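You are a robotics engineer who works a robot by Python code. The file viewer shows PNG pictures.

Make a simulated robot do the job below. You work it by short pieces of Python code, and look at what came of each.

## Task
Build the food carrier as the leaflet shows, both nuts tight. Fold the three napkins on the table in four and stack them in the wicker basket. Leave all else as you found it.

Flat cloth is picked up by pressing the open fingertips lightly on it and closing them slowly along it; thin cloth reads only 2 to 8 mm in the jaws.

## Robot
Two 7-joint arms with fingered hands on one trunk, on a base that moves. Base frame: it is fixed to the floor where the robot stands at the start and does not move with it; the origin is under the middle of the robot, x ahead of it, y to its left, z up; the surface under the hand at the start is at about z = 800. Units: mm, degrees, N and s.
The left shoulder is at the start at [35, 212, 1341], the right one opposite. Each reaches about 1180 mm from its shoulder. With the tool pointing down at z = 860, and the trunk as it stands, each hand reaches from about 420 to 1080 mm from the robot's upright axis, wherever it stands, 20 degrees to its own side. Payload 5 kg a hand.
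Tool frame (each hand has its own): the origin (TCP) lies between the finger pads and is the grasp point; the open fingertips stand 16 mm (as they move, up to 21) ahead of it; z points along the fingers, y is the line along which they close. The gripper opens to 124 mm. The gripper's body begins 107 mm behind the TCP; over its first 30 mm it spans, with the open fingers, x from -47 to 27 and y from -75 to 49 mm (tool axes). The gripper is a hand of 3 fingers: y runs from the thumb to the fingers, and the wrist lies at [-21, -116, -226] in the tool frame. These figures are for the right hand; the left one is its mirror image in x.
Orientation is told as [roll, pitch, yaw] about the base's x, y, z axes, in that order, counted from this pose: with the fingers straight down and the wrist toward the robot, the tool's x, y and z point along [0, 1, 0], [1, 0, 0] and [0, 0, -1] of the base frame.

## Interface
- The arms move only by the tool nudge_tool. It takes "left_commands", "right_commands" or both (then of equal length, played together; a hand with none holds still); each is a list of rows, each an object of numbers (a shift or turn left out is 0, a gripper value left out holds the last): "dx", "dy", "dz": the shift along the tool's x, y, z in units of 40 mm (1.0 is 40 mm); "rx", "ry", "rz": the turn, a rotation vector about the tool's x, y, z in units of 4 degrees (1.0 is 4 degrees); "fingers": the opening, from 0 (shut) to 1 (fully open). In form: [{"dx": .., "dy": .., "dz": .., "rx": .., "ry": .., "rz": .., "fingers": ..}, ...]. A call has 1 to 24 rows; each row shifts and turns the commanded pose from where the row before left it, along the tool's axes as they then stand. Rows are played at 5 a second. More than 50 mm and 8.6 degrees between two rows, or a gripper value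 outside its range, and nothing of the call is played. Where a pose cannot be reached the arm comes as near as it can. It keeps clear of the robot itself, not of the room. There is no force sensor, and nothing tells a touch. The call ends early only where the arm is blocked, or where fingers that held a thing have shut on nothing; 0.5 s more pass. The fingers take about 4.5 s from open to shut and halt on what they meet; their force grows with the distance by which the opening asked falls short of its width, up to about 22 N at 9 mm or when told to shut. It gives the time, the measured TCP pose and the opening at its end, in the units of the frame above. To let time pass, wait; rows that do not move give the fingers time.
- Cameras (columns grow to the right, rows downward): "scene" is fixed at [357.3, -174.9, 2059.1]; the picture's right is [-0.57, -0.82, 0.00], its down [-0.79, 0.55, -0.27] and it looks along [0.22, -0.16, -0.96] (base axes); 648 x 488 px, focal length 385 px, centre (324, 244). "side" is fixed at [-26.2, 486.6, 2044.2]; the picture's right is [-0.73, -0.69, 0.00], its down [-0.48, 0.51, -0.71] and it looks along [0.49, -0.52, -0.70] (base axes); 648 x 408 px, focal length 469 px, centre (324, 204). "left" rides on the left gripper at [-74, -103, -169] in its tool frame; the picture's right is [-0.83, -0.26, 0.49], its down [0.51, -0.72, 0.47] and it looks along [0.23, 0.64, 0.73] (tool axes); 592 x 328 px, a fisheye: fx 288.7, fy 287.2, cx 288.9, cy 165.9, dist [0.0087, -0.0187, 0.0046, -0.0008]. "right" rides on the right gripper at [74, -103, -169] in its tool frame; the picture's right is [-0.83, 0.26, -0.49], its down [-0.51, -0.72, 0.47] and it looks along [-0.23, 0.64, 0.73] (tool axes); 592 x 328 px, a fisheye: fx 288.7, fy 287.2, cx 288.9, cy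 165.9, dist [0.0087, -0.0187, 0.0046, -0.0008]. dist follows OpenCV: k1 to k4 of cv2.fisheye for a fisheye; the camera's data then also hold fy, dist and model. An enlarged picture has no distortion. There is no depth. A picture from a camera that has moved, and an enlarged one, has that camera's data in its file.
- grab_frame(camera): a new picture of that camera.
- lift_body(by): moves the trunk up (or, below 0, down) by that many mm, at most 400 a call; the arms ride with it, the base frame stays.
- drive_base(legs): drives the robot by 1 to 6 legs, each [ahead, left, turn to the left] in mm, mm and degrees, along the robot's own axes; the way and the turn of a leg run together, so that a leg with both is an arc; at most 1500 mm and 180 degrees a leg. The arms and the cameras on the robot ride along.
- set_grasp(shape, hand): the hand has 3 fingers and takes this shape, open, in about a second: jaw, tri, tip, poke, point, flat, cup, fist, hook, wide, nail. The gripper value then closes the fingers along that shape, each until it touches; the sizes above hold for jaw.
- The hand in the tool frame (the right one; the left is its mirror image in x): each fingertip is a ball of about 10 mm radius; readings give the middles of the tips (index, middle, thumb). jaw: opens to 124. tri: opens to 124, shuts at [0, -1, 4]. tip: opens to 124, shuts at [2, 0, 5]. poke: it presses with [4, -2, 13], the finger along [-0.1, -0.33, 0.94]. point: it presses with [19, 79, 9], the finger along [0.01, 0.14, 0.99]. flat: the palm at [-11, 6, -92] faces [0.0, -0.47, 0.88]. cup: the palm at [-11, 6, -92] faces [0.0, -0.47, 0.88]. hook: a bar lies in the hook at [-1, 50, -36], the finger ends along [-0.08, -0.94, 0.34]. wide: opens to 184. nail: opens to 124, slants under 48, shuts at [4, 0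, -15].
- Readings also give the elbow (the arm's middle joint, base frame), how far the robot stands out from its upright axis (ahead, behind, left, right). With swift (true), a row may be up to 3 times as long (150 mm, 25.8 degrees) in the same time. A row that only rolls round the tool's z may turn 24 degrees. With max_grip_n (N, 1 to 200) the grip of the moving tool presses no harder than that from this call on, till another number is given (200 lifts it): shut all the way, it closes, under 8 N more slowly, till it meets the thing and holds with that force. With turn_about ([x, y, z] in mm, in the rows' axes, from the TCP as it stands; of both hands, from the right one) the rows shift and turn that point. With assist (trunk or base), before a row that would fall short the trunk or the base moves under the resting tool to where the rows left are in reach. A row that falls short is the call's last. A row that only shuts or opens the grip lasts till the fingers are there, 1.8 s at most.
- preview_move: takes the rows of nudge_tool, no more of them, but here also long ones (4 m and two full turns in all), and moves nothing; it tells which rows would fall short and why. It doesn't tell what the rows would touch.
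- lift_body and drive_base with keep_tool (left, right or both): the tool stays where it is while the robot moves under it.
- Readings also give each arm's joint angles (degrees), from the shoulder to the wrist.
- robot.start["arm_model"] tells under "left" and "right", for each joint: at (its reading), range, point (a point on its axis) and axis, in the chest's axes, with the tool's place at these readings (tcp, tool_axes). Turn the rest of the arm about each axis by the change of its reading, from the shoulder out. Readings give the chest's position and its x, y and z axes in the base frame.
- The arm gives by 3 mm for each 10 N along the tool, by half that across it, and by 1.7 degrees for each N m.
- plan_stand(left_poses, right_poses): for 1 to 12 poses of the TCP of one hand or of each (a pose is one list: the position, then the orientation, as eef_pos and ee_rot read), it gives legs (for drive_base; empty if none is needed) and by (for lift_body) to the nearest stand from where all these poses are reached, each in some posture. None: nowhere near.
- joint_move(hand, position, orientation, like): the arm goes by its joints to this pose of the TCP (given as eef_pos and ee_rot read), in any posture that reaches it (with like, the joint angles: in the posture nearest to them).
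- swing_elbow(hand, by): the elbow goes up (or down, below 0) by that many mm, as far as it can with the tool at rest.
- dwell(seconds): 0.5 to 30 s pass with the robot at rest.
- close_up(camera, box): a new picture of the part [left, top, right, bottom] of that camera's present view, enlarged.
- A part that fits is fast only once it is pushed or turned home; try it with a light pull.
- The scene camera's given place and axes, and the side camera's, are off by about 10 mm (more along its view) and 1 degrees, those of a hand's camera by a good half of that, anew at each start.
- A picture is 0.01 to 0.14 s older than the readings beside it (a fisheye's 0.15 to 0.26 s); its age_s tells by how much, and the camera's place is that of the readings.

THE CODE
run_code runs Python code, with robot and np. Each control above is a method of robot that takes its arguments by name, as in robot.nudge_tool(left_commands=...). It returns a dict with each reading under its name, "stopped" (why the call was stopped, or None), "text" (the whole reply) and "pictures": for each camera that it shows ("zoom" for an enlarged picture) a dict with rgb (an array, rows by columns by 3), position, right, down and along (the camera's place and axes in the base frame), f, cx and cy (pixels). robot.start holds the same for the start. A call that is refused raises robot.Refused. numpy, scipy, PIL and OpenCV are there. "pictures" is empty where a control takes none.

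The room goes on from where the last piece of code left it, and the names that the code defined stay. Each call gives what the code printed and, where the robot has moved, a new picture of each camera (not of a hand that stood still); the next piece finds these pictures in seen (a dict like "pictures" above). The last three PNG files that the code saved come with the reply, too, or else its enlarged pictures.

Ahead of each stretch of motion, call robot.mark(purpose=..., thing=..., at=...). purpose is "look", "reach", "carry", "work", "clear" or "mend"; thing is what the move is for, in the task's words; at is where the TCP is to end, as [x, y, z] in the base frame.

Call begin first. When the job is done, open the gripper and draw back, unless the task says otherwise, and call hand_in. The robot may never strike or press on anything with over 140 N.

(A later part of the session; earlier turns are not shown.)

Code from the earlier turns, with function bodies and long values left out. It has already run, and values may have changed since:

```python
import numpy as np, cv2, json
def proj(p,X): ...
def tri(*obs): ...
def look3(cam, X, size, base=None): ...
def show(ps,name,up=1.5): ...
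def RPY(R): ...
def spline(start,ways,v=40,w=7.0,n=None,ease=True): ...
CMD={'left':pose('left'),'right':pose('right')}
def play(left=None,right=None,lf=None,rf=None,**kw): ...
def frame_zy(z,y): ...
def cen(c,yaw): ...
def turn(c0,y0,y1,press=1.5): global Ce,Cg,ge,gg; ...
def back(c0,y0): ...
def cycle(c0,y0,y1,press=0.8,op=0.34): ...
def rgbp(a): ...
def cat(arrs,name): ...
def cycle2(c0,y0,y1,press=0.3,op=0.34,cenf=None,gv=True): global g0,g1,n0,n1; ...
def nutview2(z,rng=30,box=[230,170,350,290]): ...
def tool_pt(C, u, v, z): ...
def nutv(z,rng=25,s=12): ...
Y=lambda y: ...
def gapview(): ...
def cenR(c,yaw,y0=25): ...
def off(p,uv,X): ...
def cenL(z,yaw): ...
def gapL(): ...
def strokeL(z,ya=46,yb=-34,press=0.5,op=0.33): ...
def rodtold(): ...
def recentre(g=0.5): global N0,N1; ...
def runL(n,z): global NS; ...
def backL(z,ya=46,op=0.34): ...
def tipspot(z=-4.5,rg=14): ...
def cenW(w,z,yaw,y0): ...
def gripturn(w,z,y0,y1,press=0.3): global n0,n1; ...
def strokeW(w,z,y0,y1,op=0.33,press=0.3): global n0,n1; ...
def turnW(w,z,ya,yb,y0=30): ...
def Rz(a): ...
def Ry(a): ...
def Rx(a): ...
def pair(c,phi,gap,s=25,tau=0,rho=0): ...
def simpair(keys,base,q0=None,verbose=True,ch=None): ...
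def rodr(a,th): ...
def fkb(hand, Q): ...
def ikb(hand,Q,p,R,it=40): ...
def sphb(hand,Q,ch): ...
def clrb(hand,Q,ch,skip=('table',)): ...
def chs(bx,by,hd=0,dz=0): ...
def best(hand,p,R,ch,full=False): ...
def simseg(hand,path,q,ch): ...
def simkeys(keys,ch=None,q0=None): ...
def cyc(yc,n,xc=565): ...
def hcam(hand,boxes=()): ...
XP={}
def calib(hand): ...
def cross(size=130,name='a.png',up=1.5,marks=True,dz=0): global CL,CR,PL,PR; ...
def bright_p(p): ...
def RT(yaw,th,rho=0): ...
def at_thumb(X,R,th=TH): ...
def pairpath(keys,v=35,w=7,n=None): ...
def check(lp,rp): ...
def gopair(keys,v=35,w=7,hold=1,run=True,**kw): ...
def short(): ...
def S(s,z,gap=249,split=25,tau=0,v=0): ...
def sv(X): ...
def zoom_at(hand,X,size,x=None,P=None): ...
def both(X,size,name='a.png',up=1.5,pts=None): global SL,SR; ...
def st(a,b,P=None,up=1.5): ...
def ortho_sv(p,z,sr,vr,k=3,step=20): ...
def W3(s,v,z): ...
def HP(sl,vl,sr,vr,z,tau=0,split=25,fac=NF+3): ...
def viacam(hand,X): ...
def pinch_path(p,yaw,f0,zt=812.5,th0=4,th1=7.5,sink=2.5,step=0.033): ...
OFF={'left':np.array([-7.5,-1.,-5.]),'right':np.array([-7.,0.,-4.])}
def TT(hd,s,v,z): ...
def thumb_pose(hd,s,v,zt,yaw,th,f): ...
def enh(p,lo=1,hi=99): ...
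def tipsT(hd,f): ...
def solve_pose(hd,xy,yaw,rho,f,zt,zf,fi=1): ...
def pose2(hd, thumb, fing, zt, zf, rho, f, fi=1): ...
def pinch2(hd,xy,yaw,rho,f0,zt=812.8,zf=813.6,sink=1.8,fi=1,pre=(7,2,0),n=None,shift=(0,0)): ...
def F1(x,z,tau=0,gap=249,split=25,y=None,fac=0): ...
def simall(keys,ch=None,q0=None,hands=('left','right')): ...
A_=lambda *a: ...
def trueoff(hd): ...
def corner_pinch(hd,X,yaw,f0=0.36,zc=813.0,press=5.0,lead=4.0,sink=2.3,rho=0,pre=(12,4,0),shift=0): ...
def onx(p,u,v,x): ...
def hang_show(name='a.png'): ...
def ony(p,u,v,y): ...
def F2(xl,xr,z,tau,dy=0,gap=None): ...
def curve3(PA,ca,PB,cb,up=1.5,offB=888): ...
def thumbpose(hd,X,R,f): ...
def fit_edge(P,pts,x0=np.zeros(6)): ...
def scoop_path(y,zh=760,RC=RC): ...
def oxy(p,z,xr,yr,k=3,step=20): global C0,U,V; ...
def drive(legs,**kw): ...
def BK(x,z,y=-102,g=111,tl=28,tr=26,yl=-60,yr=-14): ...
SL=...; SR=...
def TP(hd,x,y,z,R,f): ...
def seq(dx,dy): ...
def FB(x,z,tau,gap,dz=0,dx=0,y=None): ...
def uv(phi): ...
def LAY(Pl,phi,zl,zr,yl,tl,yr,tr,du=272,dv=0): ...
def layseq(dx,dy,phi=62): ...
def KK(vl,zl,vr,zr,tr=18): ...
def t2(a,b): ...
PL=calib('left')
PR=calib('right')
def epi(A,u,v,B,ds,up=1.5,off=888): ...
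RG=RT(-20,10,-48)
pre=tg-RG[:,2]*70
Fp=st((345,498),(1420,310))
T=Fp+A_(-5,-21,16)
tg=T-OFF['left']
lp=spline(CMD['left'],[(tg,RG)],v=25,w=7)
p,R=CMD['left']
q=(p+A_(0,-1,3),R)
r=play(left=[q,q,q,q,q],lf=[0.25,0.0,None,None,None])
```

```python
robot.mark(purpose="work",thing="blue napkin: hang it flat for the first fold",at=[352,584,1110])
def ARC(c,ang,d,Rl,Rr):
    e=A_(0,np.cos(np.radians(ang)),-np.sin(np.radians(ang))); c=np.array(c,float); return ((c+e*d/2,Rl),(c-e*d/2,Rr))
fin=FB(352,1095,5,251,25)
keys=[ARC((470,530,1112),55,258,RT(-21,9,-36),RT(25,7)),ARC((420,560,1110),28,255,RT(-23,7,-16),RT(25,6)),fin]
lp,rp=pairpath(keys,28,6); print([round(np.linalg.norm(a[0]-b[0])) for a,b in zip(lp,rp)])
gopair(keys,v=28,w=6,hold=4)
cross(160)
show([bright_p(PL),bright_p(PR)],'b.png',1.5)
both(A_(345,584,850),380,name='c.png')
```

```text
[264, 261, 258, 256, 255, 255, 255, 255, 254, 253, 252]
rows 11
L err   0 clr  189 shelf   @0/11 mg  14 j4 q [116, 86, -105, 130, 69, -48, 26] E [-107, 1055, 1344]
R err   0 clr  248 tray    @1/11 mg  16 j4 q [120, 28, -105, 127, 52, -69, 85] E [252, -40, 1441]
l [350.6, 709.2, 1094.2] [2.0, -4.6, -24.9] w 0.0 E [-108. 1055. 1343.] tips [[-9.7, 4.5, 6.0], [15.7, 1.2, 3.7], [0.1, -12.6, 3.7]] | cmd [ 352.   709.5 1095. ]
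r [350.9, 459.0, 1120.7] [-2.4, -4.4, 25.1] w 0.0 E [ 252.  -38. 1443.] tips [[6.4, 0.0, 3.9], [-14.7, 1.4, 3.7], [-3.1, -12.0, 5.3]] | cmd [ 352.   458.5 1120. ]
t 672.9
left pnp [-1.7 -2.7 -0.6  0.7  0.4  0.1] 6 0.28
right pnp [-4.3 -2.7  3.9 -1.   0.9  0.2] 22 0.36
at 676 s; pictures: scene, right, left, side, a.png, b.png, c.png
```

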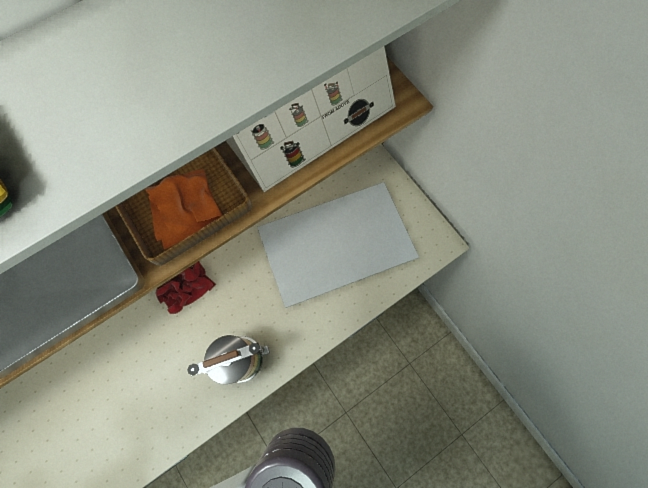

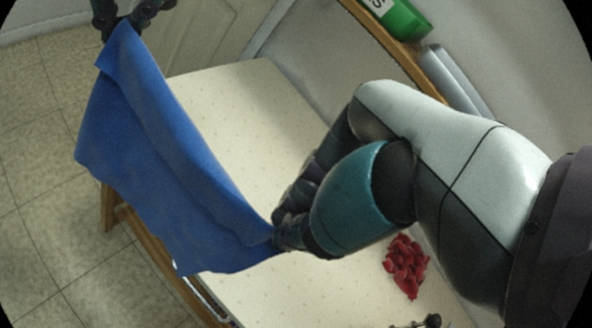

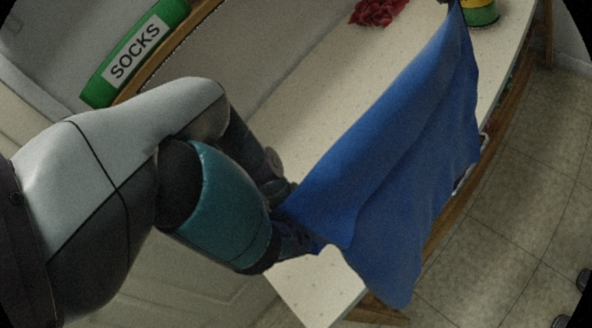

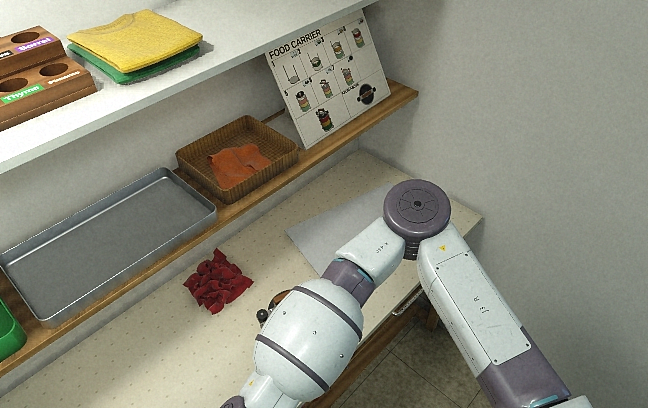

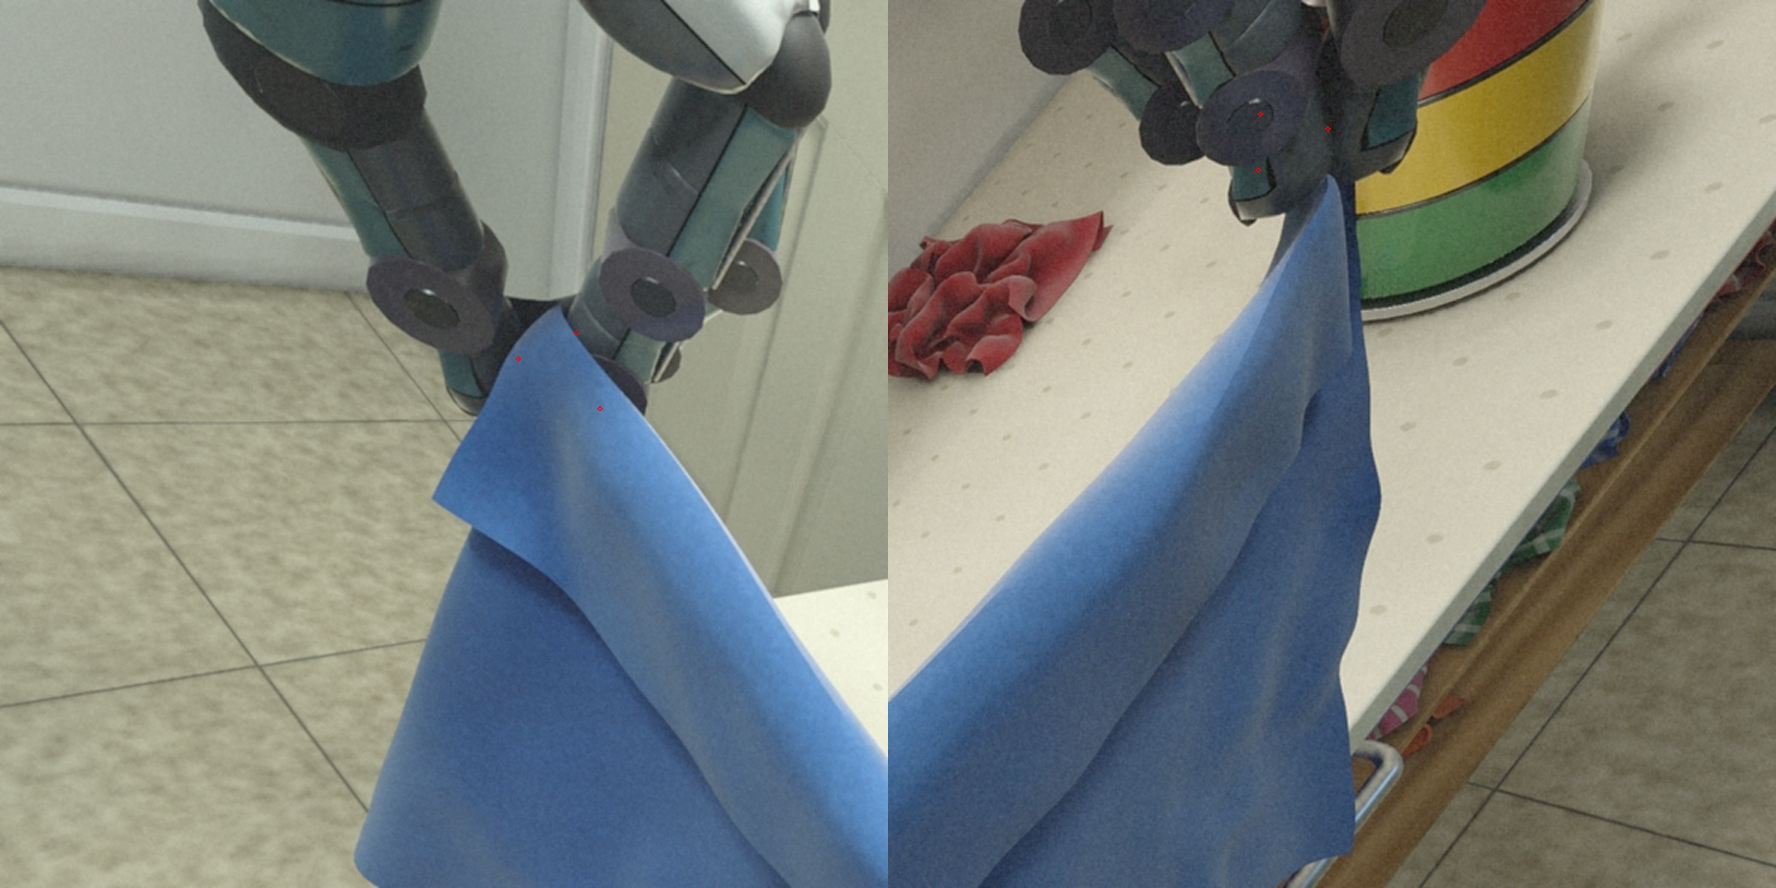

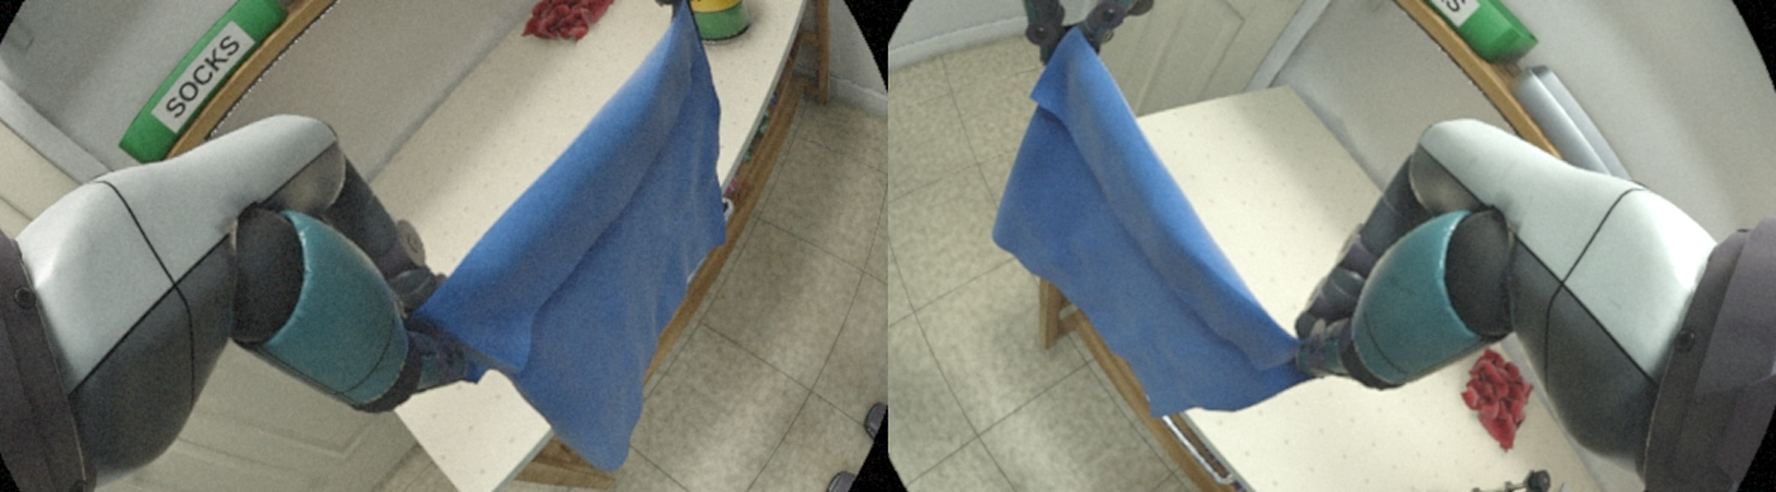

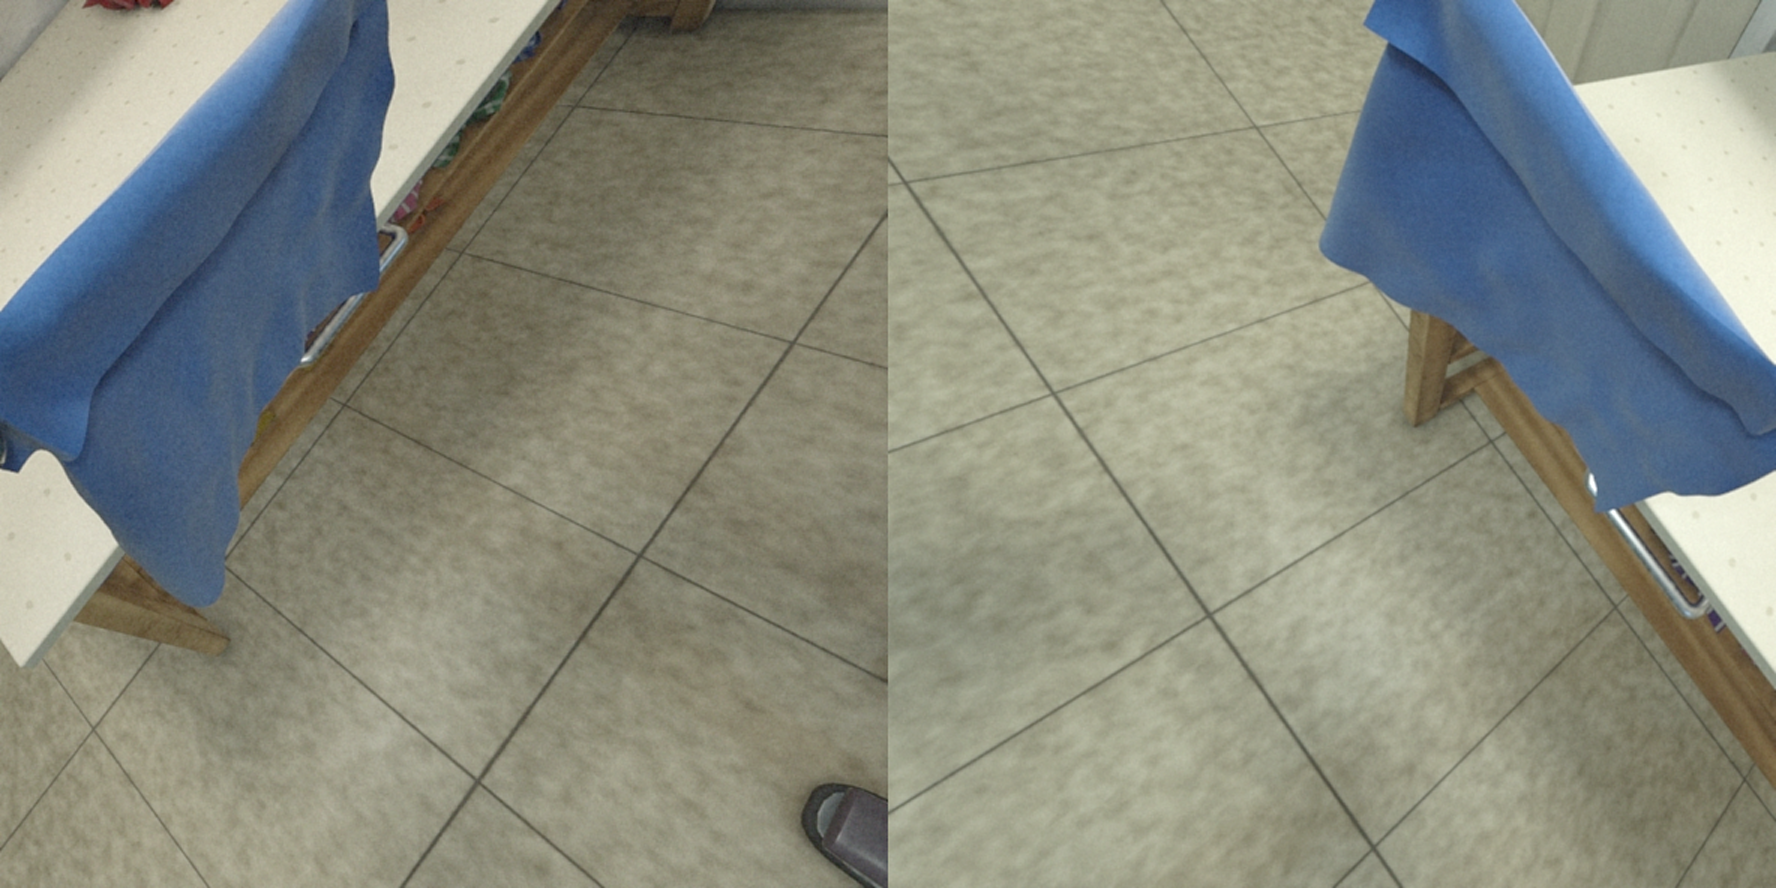

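```python
st((205,605),(1322,250)); st((378,289),(1599,511)); st((240,510),(1370,280)); st((83,460),(1365,22))
for rho in (12,25):
    a,b=fin; Rl=Rz(0)@Rx(rho)@a[1]; print(RPY(Rl)); check(spline(CMD['left'],[(a[0],Rl)],w=5),None)
```

```text
[292.4 715.  862. ] sv [-233.5   88.6  862. ] [0.4, 0.4]
[331.7 472.  842.4] sv [-132.6 -136.   842.4] [1.8, 1.8]
[293.7 659.9 912.8] sv [-218.    35.7  912.8] [2.1, 2.1]
[ 306.6  690.6 1068.9] sv [-213.5   68.7 1068.9] [2.1, 2.1]
[ 12.97   0.61 -25.46]
L err   0 clr  331 shelf   @3/4 mg  11 j4 q [113, 82, -101, 132, 60, -59, 29] E [-71, 1049, 1349]
[ 24.76   6.14 -24.76]
L err   0 clr  331 shelf   @5/6 mg   9 j4 q [113, 76, -102, 134, 52, -72, 32] E [-25, 1036, 1356]
at 676 s; pictures: scene, side
```

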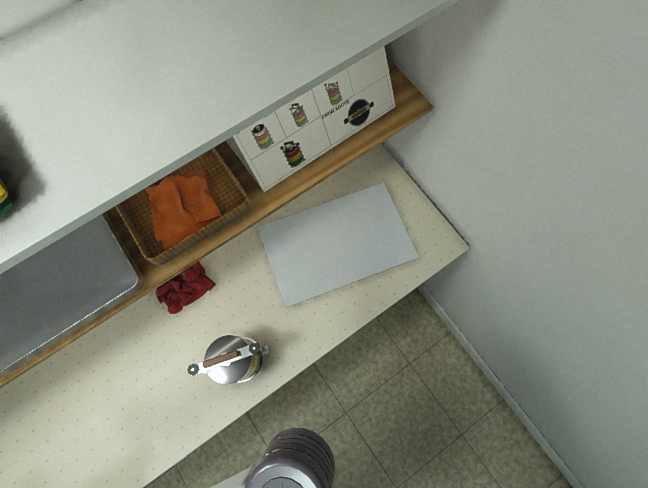

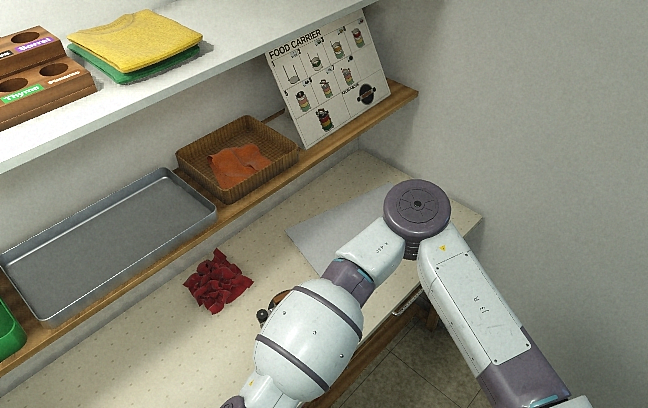

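```python
RL2=RT(-6,5,22)
lp=spline(CMD['left'],[(CMD['left'][0]+A_(-2,-2,0),RL2)],w=6)
if check(lp,None):
    r=play(left=lp+[lp[-1]]*3); short(); print(r['stopped'])
PL=calib('left'); PR=calib('right')
show([bright_p(PL),bright_p(PR)],'b.png',1.5)
both(A_(345,620,850),380,name='c.png')
```

```text
L err   0 clr  333 shelf   @0/6 mg   5 j4 q [111, 75, -103, 139, 38, -80, 58] E [-18, 1034, 1350]
l [349.1, 706.7, 1094.4] [21.8, -4.8, -6.0] w 0.0 E [ -18. 1034. 1353.] tips [[-9.7, 4.5, 6.0], [15.7, 1.2, 3.7], [0.1, -12.6, 3.7]] | cmd [ 350.   707.5 1095. ]
r [351.0, 459.3, 1120.8] [-2.4, -4.4, 25.1] w 0.0 E [ 252.  -38. 1443.] tips [[6.4, 0.0, 3.9], [-14.7, 1.4, 3.7], [-3.1, -12.0, 5.3]] | cmd [ 352.   458.5 1120. ]
t 677.9
None
left pnp [-2.7  1.7 -0.7  0.4  0.2 -0.1] 4 0.35
right pnp [-3.7 -1.4  4.2 -1.1  0.9  0.2] 22 0.34
at 678 s; pictures: scene, left, side, b.png, c.png
```

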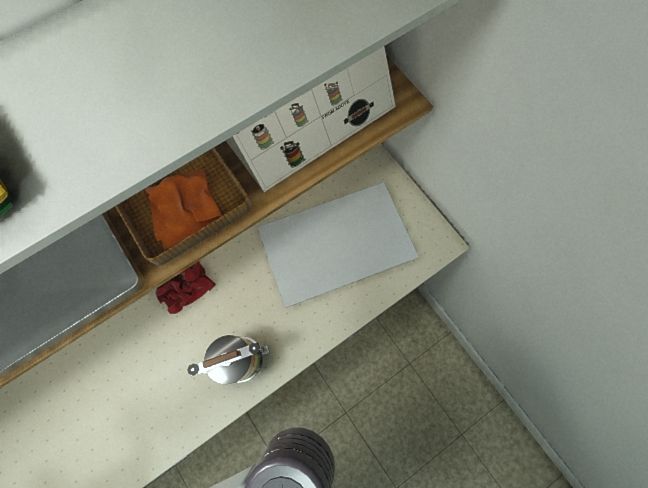

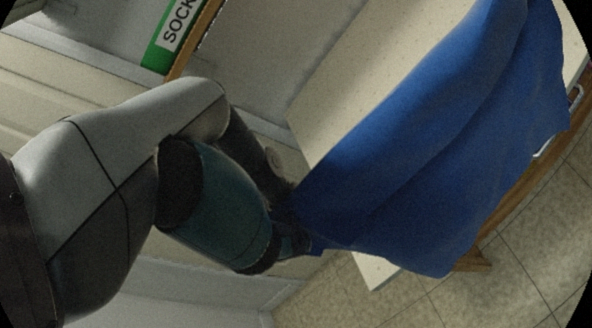

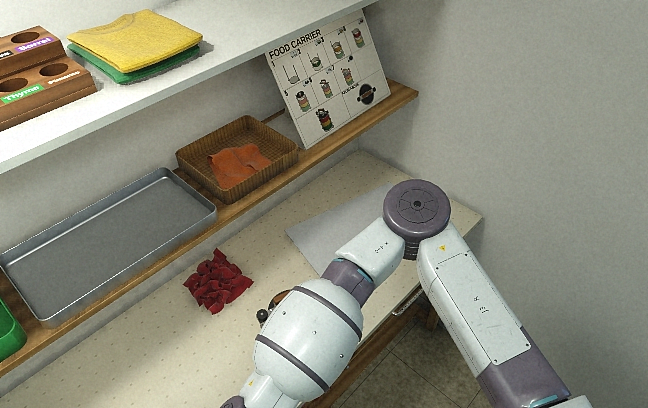

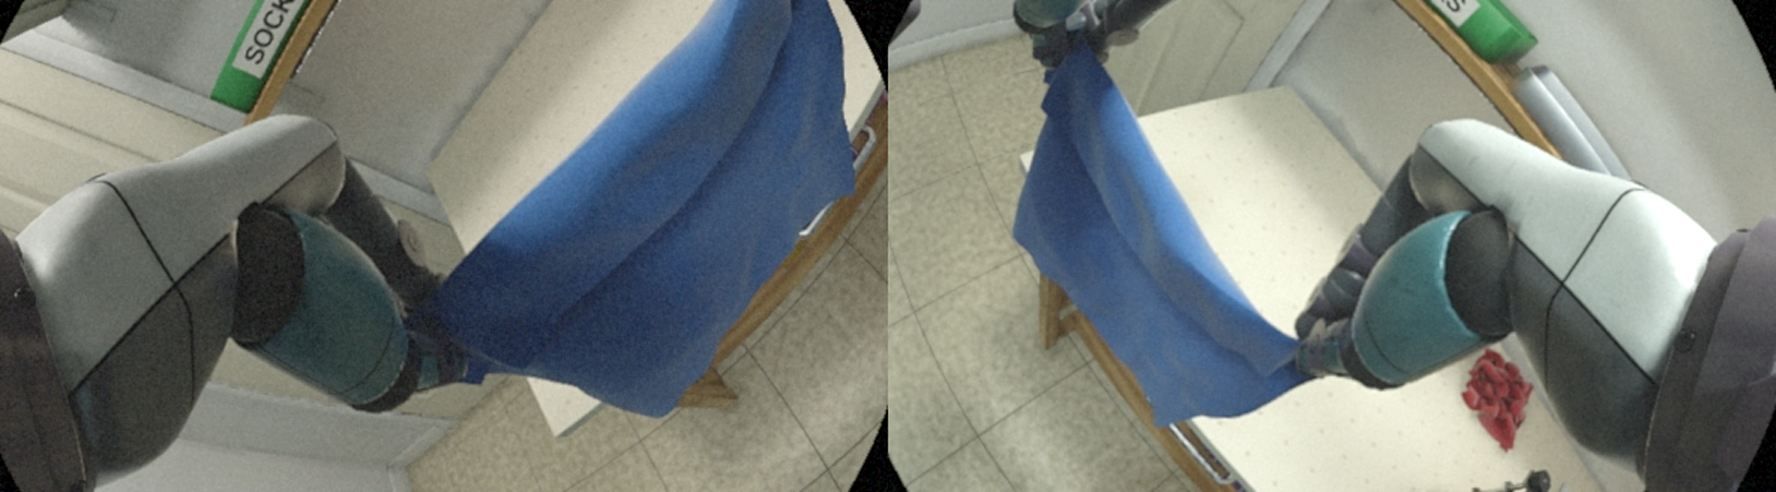

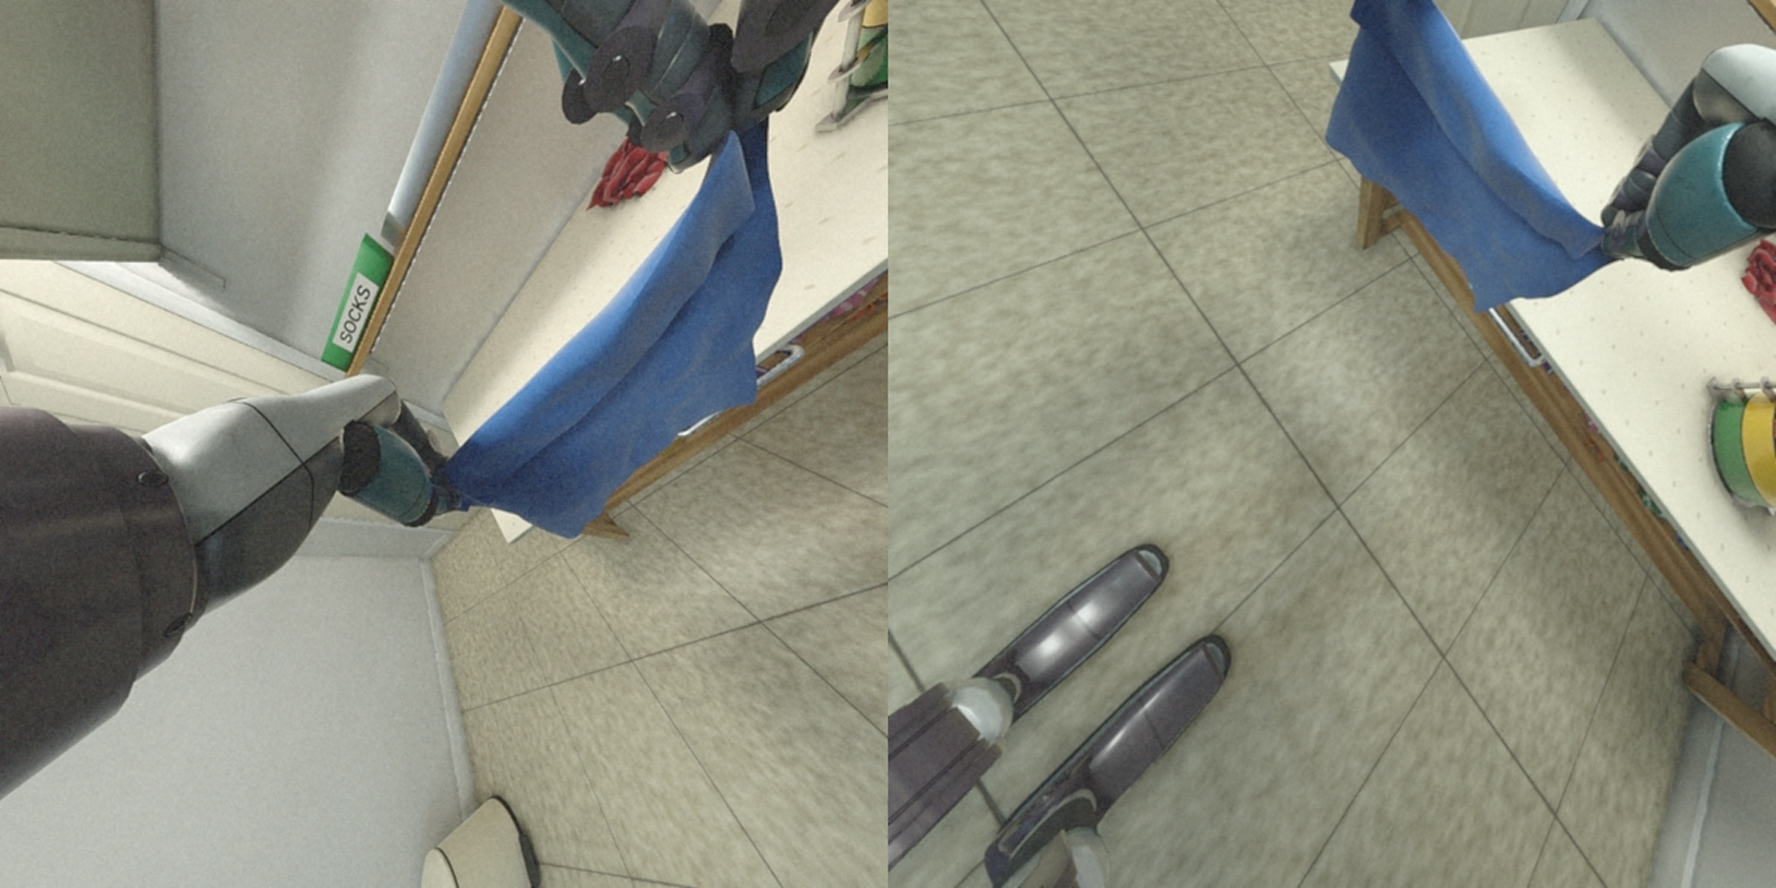

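```python
t2((660,416),(1014,236)); t2((852,195),(1158,426))
both(A_(330,720,880),200)
cat([enh(SL),enh(SR)],'b.png')
```

```text
[313.2 720.7 836.7] [0.3, 0.3]
[330.3 461.9 827.9] [1.9, 1.9]
at 678 s; pictures: a.png, b.png
```

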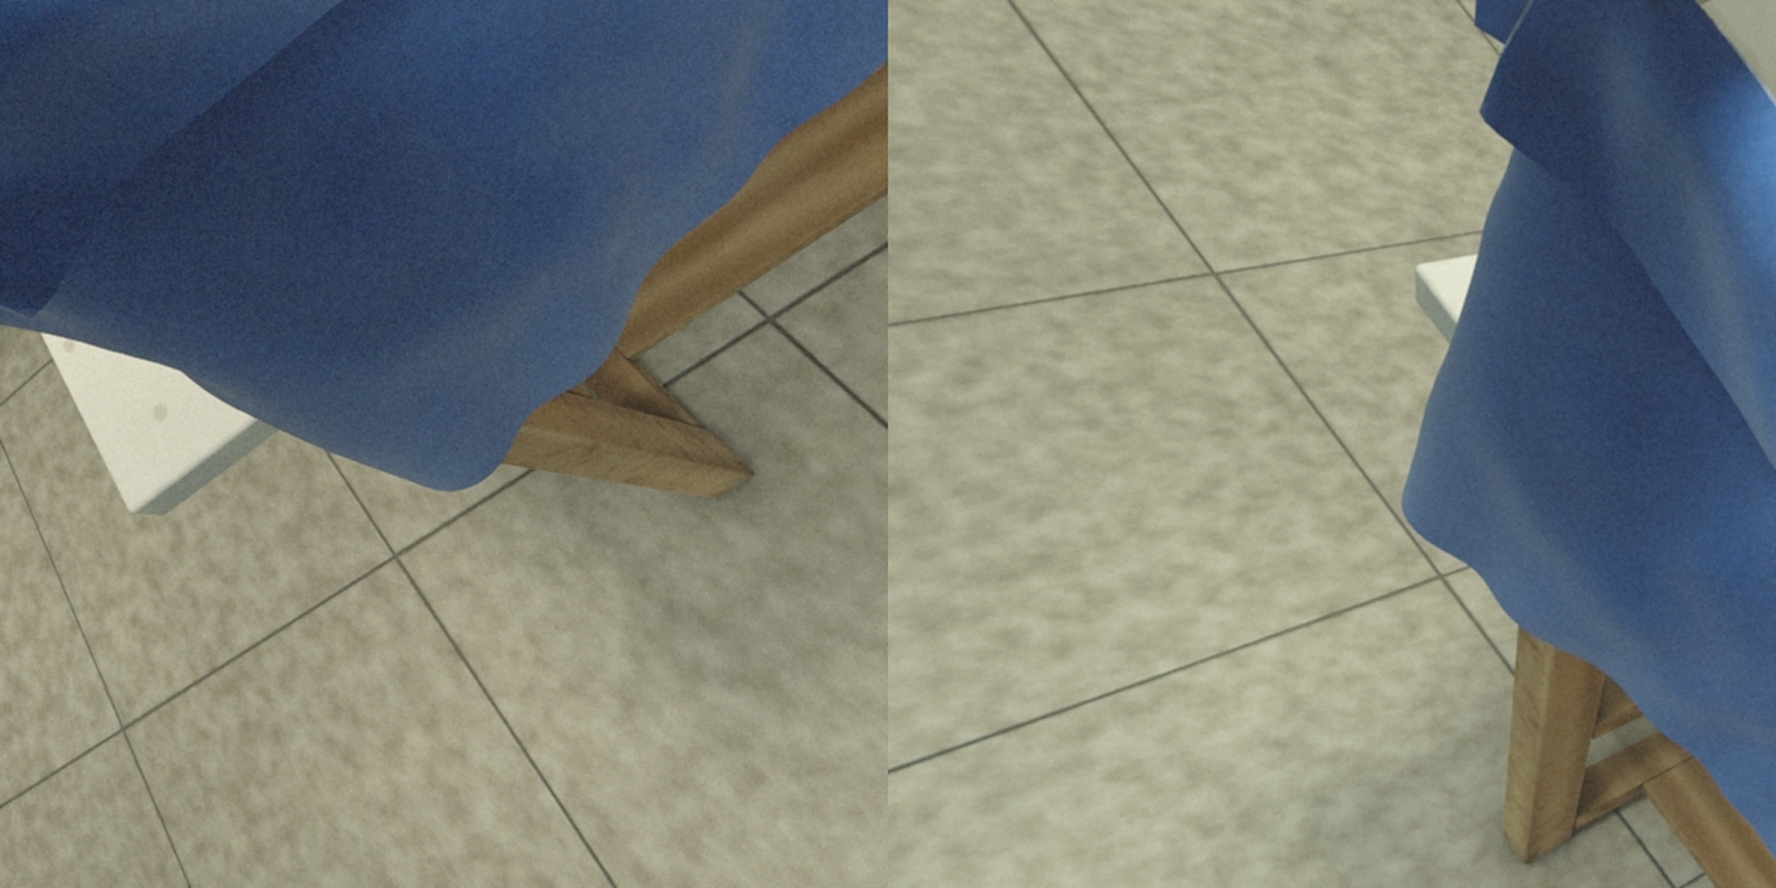

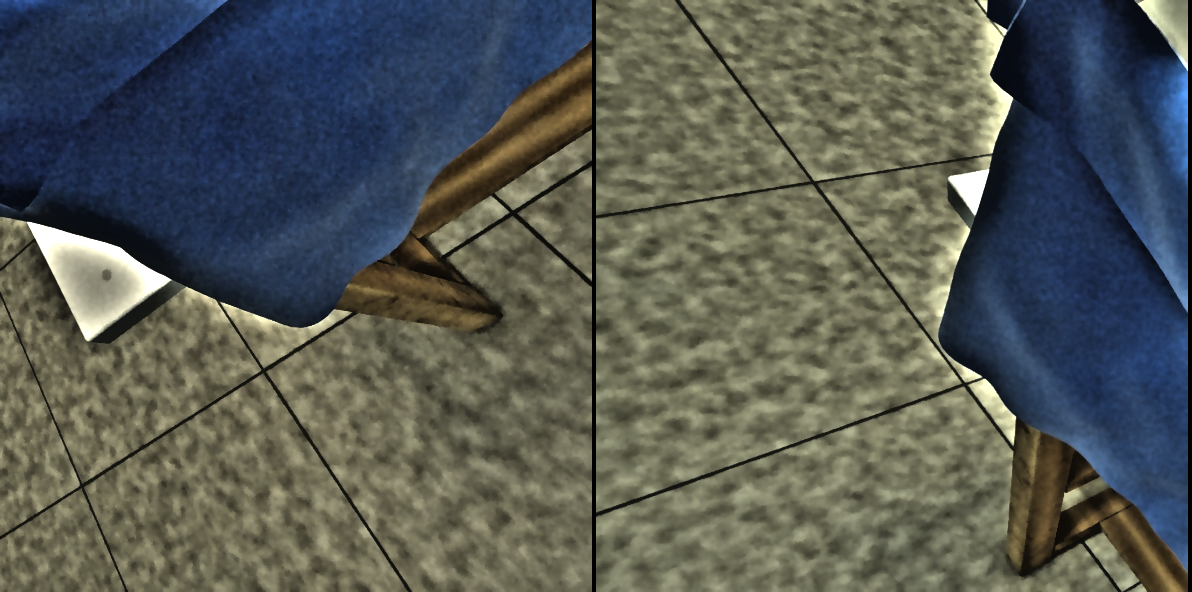

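```python
robot.mark(purpose="work",thing="blue napkin: first fold",at=[410,667,827])
def FK(xl,zl,xr,zr,tau,yl=667,gap=247,rho=22,yawl=-6): return ((A_(xl,yl,zl),RT(yawl,tau,rho)),(A_(xr,yl-gap,zr),RT(25,tau)))
keys=[FK(352,1055,350,1092,5,707),FK(362,1026,356,1062,5,704),FK(392,1020,390,1055,5,682),FK(424,1012,428,1046,6,664)]
gopair(keys,v=18,w=5,hold=3)
PL=calib('left'); PR=calib('right')
show([bright_p(PL),bright_p(PR)],'b.png',1.5)
both(A_(360,690,800),220)
```

```text
rows 10
L err   0 clr  269 shelf   @9/10 mg   5 j4 q [105, 63, -108, 127, 30, -76, 66] E [75, 990, 1331]
R err   0 clr  255 shelf   @9/10 mg  16 j4 q [113, 33, -110, 120, 44, -57, 80] E [240, -79, 1388]
l [422.9, 663.3, 1011.0] [22.1, -6.1, -5.9] w 0.0 E [  77.  989. 1332.] tips [[-9.7, 4.5, 6.0], [15.7, 1.2, 3.7], [0.1, -12.6, 3.7]] | cmd [ 424.  664. 1012.]
r [426.9, 417.5, 1046.9] [-0.2, -5.9, 24.9] w 0.0 E [ 241.  -78. 1388.] tips [[6.4, 0.0, 3.9], [-14.7, 1.4, 3.7], [-3.1, -12.0, 5.3]] | cmd [ 428.  417. 1046.]
t 681.0
left pnp [-1.  -0.7 -0.5  0.6  0.4  0.1] 4 0.15
right pnp [-4.3 -1.7  3.  -1.1  1.   0.2] 37 0.35
at 682 s; pictures: scene, right, left, side, b.png, a.png
```

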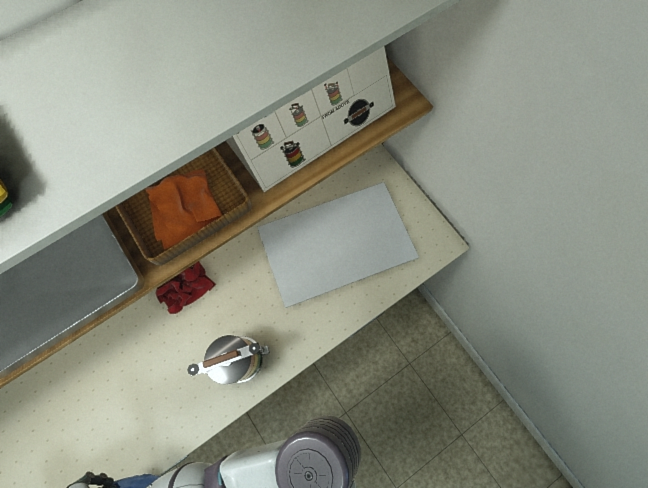

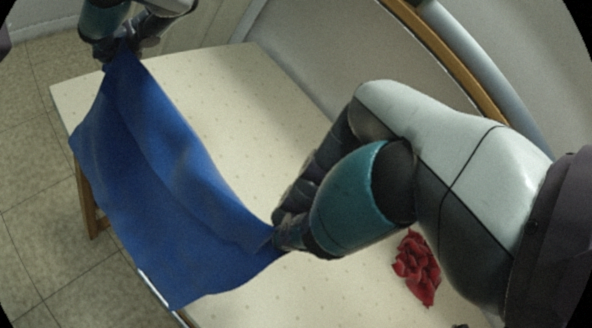

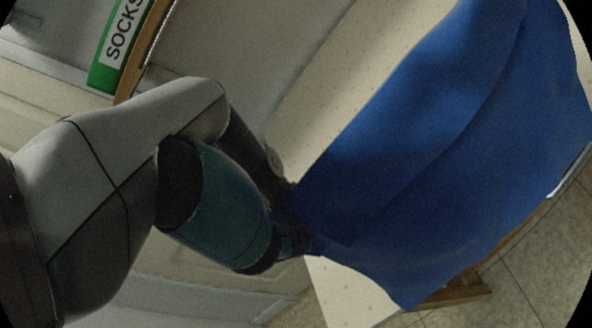

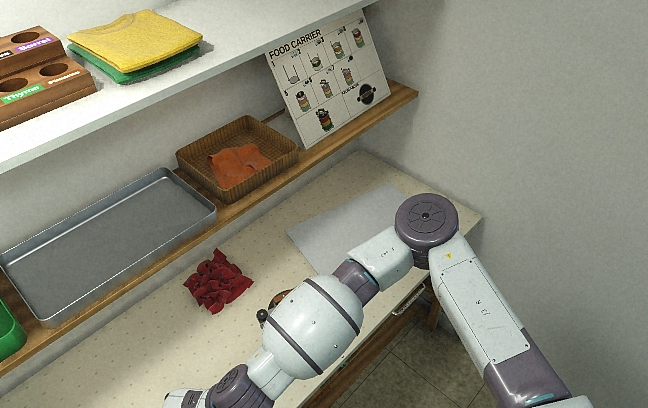

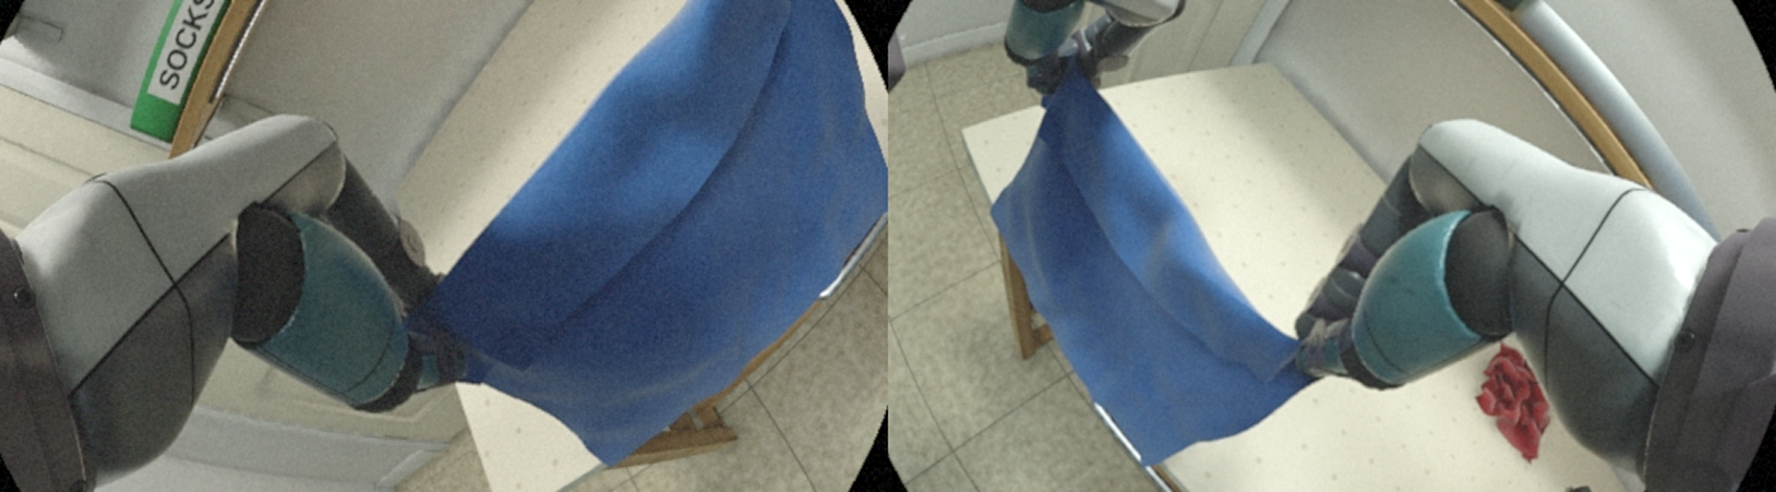

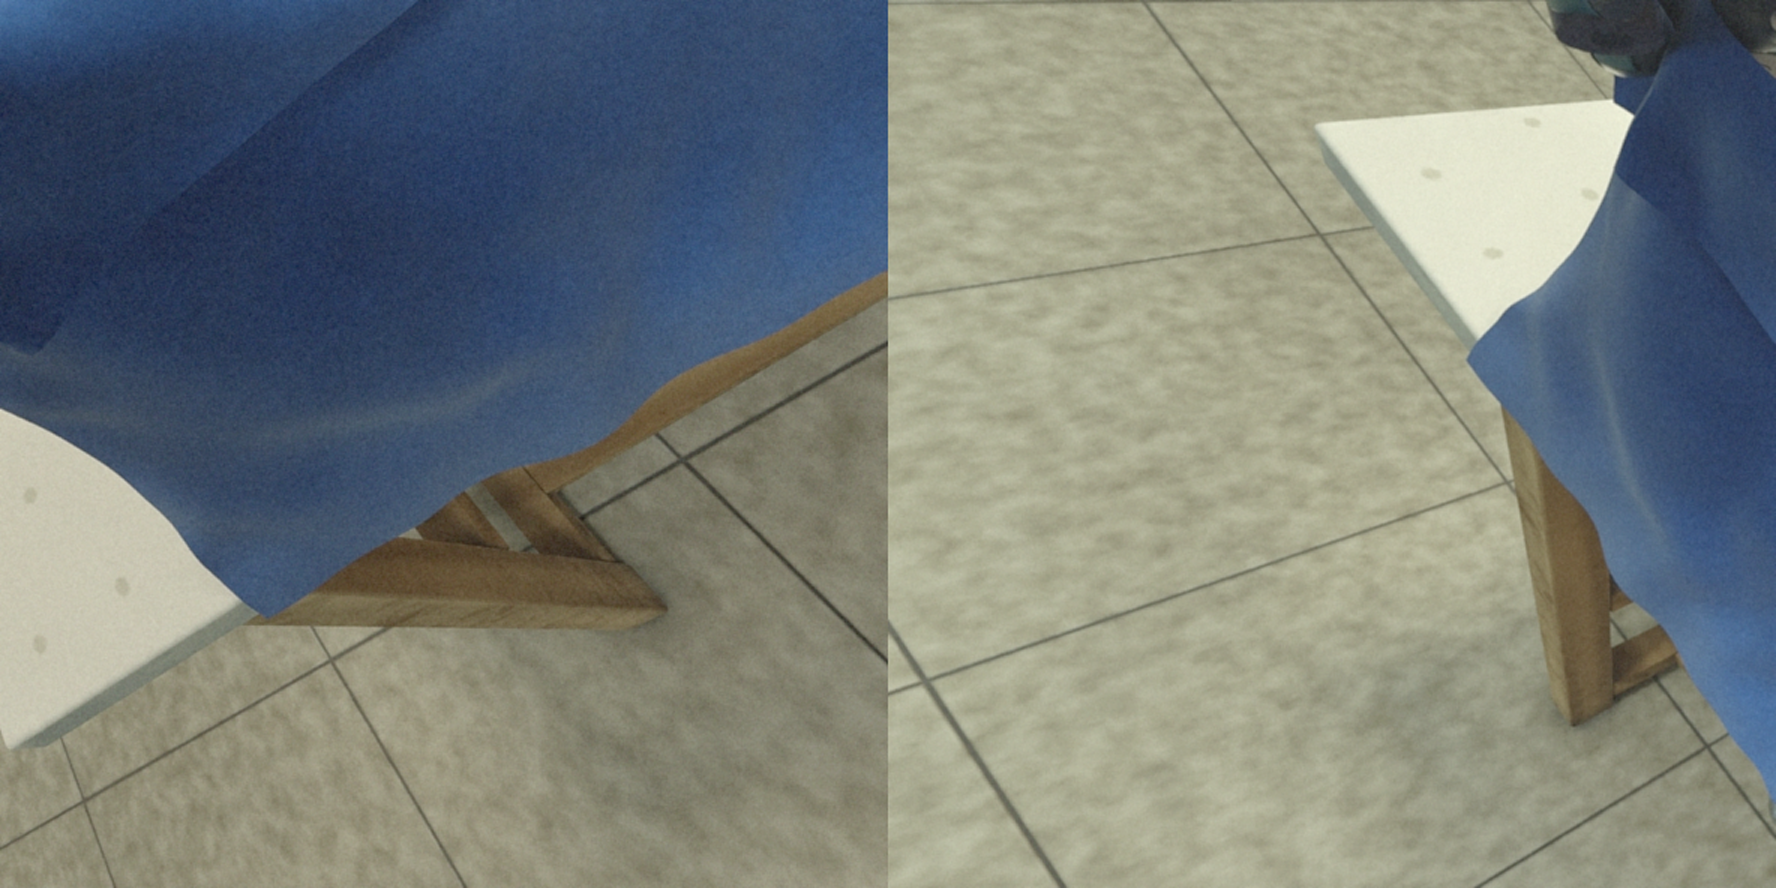

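```python
Cc=st((270,618),(1467,358))
a=zoom_at('right',A_(360,420,790),160,XP['right']); print(proj(PL,np.array([[365,425,770.]]))*1.5)
for x in (355,365,372): print(onx(PR,(1143-888)/1.5,465/1.5,x).round())
print(tri((PL,820/1.5,297/1.5),(PR,(1093-888)/1.5,403/1.5)))
s=look3('scene',A_(380,420,800),240); show([bright_p(a),bright_p(s)],'a.png',1.4)
```

```text
[370.6 721.6 794.4] sv [-159.6  115.2  794.4] [1.0, 1.0]
[[884.42 220.92]]
[355. 416. 826.]
[365. 414. 773.]
[372. 412. 736.]
(array([380.67, 499.93, 702.74]), [2.3, 2.3])
at 682 s; pictures: a.png
```

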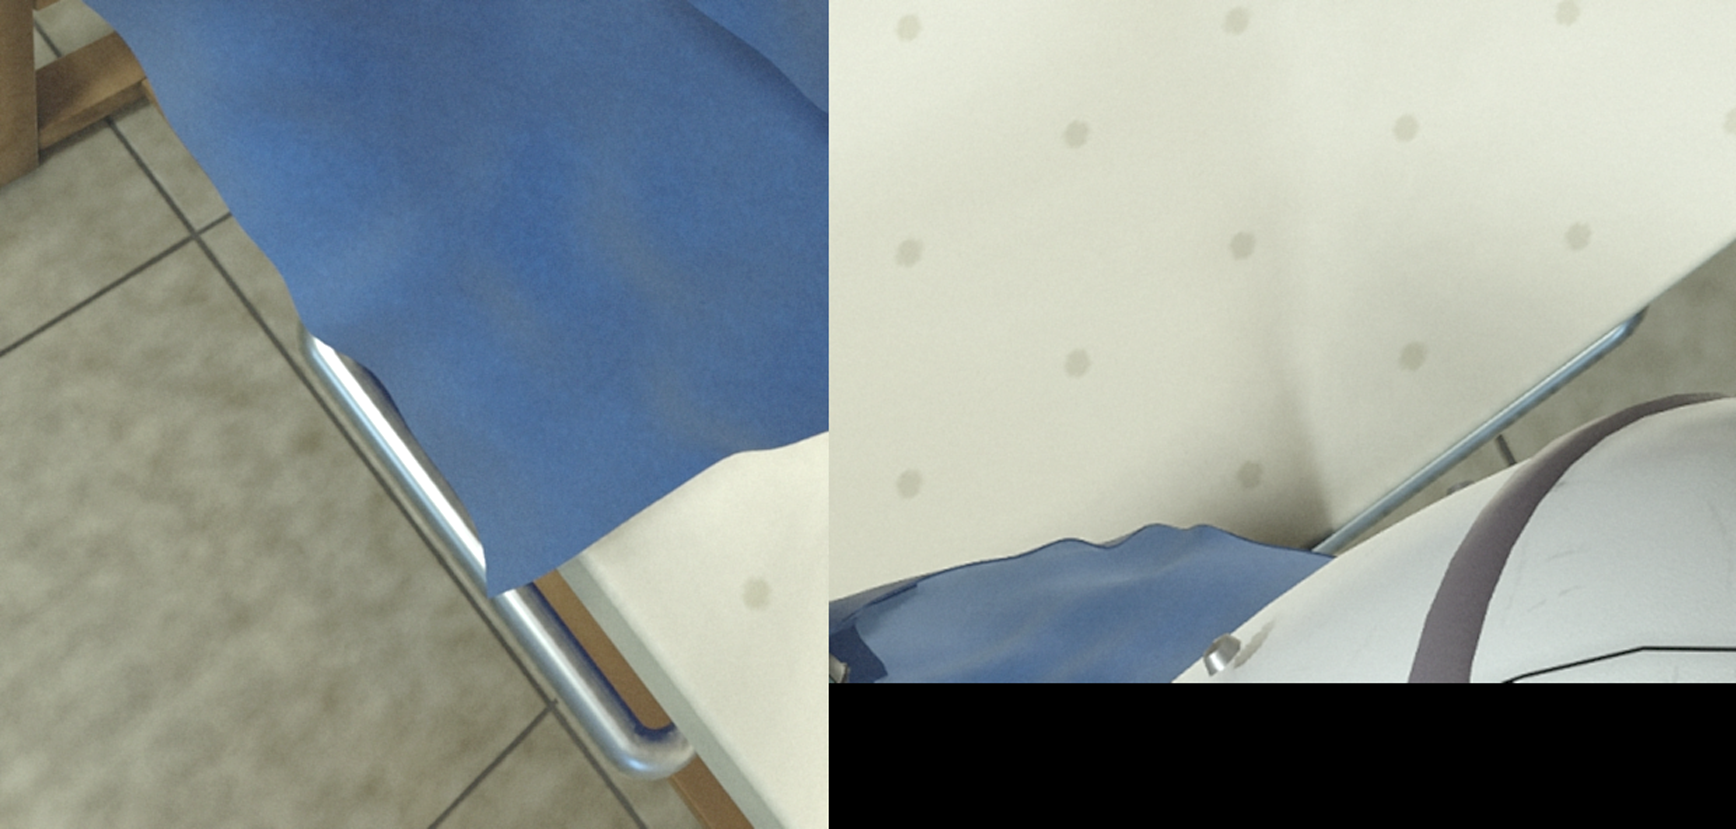

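```python
keys=[FK(396,998,400,1042,5,664),FK(394,980,398,1032,5,664),FK(424,974,428,1027,6,664)]
gopair(keys,v=15,w=5,hold=2)
PL=calib('left'); PR=calib('right')
show([bright_p(PL),bright_p(PR)],'b.png',1.5)
both(A_(360,640,780),260)
```

```text
rows 7
L err   0 clr  275 shelf   @6/7 mg  13 j4 q [102, 62, -110, 126, 26, -74, 69] E [82, 985, 1317]
R err   0 clr  248 handle  @6/7 mg  21 j4 q [111, 33, -111, 119, 41, -57, 81] E [243, -77, 1375]
l [423.0, 663.4, 973.0] [21.7, -5.8, -5.8] w 0.0 E [  82.  985. 1317.] tips [[-9.7, 4.5, 6.0], [15.7, 1.2, 3.7], [0.1, -12.6, 3.7]] | cmd [424. 664. 974.]
r [427.2, 417.6, 1028.0] [0.0, -5.9, 24.9] w 0.0 E [ 242.  -76. 1375.] tips [[6.4, 0.0, 3.9], [-14.7, 1.4, 3.7], [-3.1, -12.0, 5.3]] | cmd [ 428.  417. 1027.]
t 683.5
left pnp [-1.7 -1.5  1.5  0.5  0.5  0.2] 11 0.51
right pnp [-5.7 -2.7  2.6 -1.   0.8  0.3] 40 0.44
at 684 s; pictures: scene, right, left, side, b.png, a.png
```

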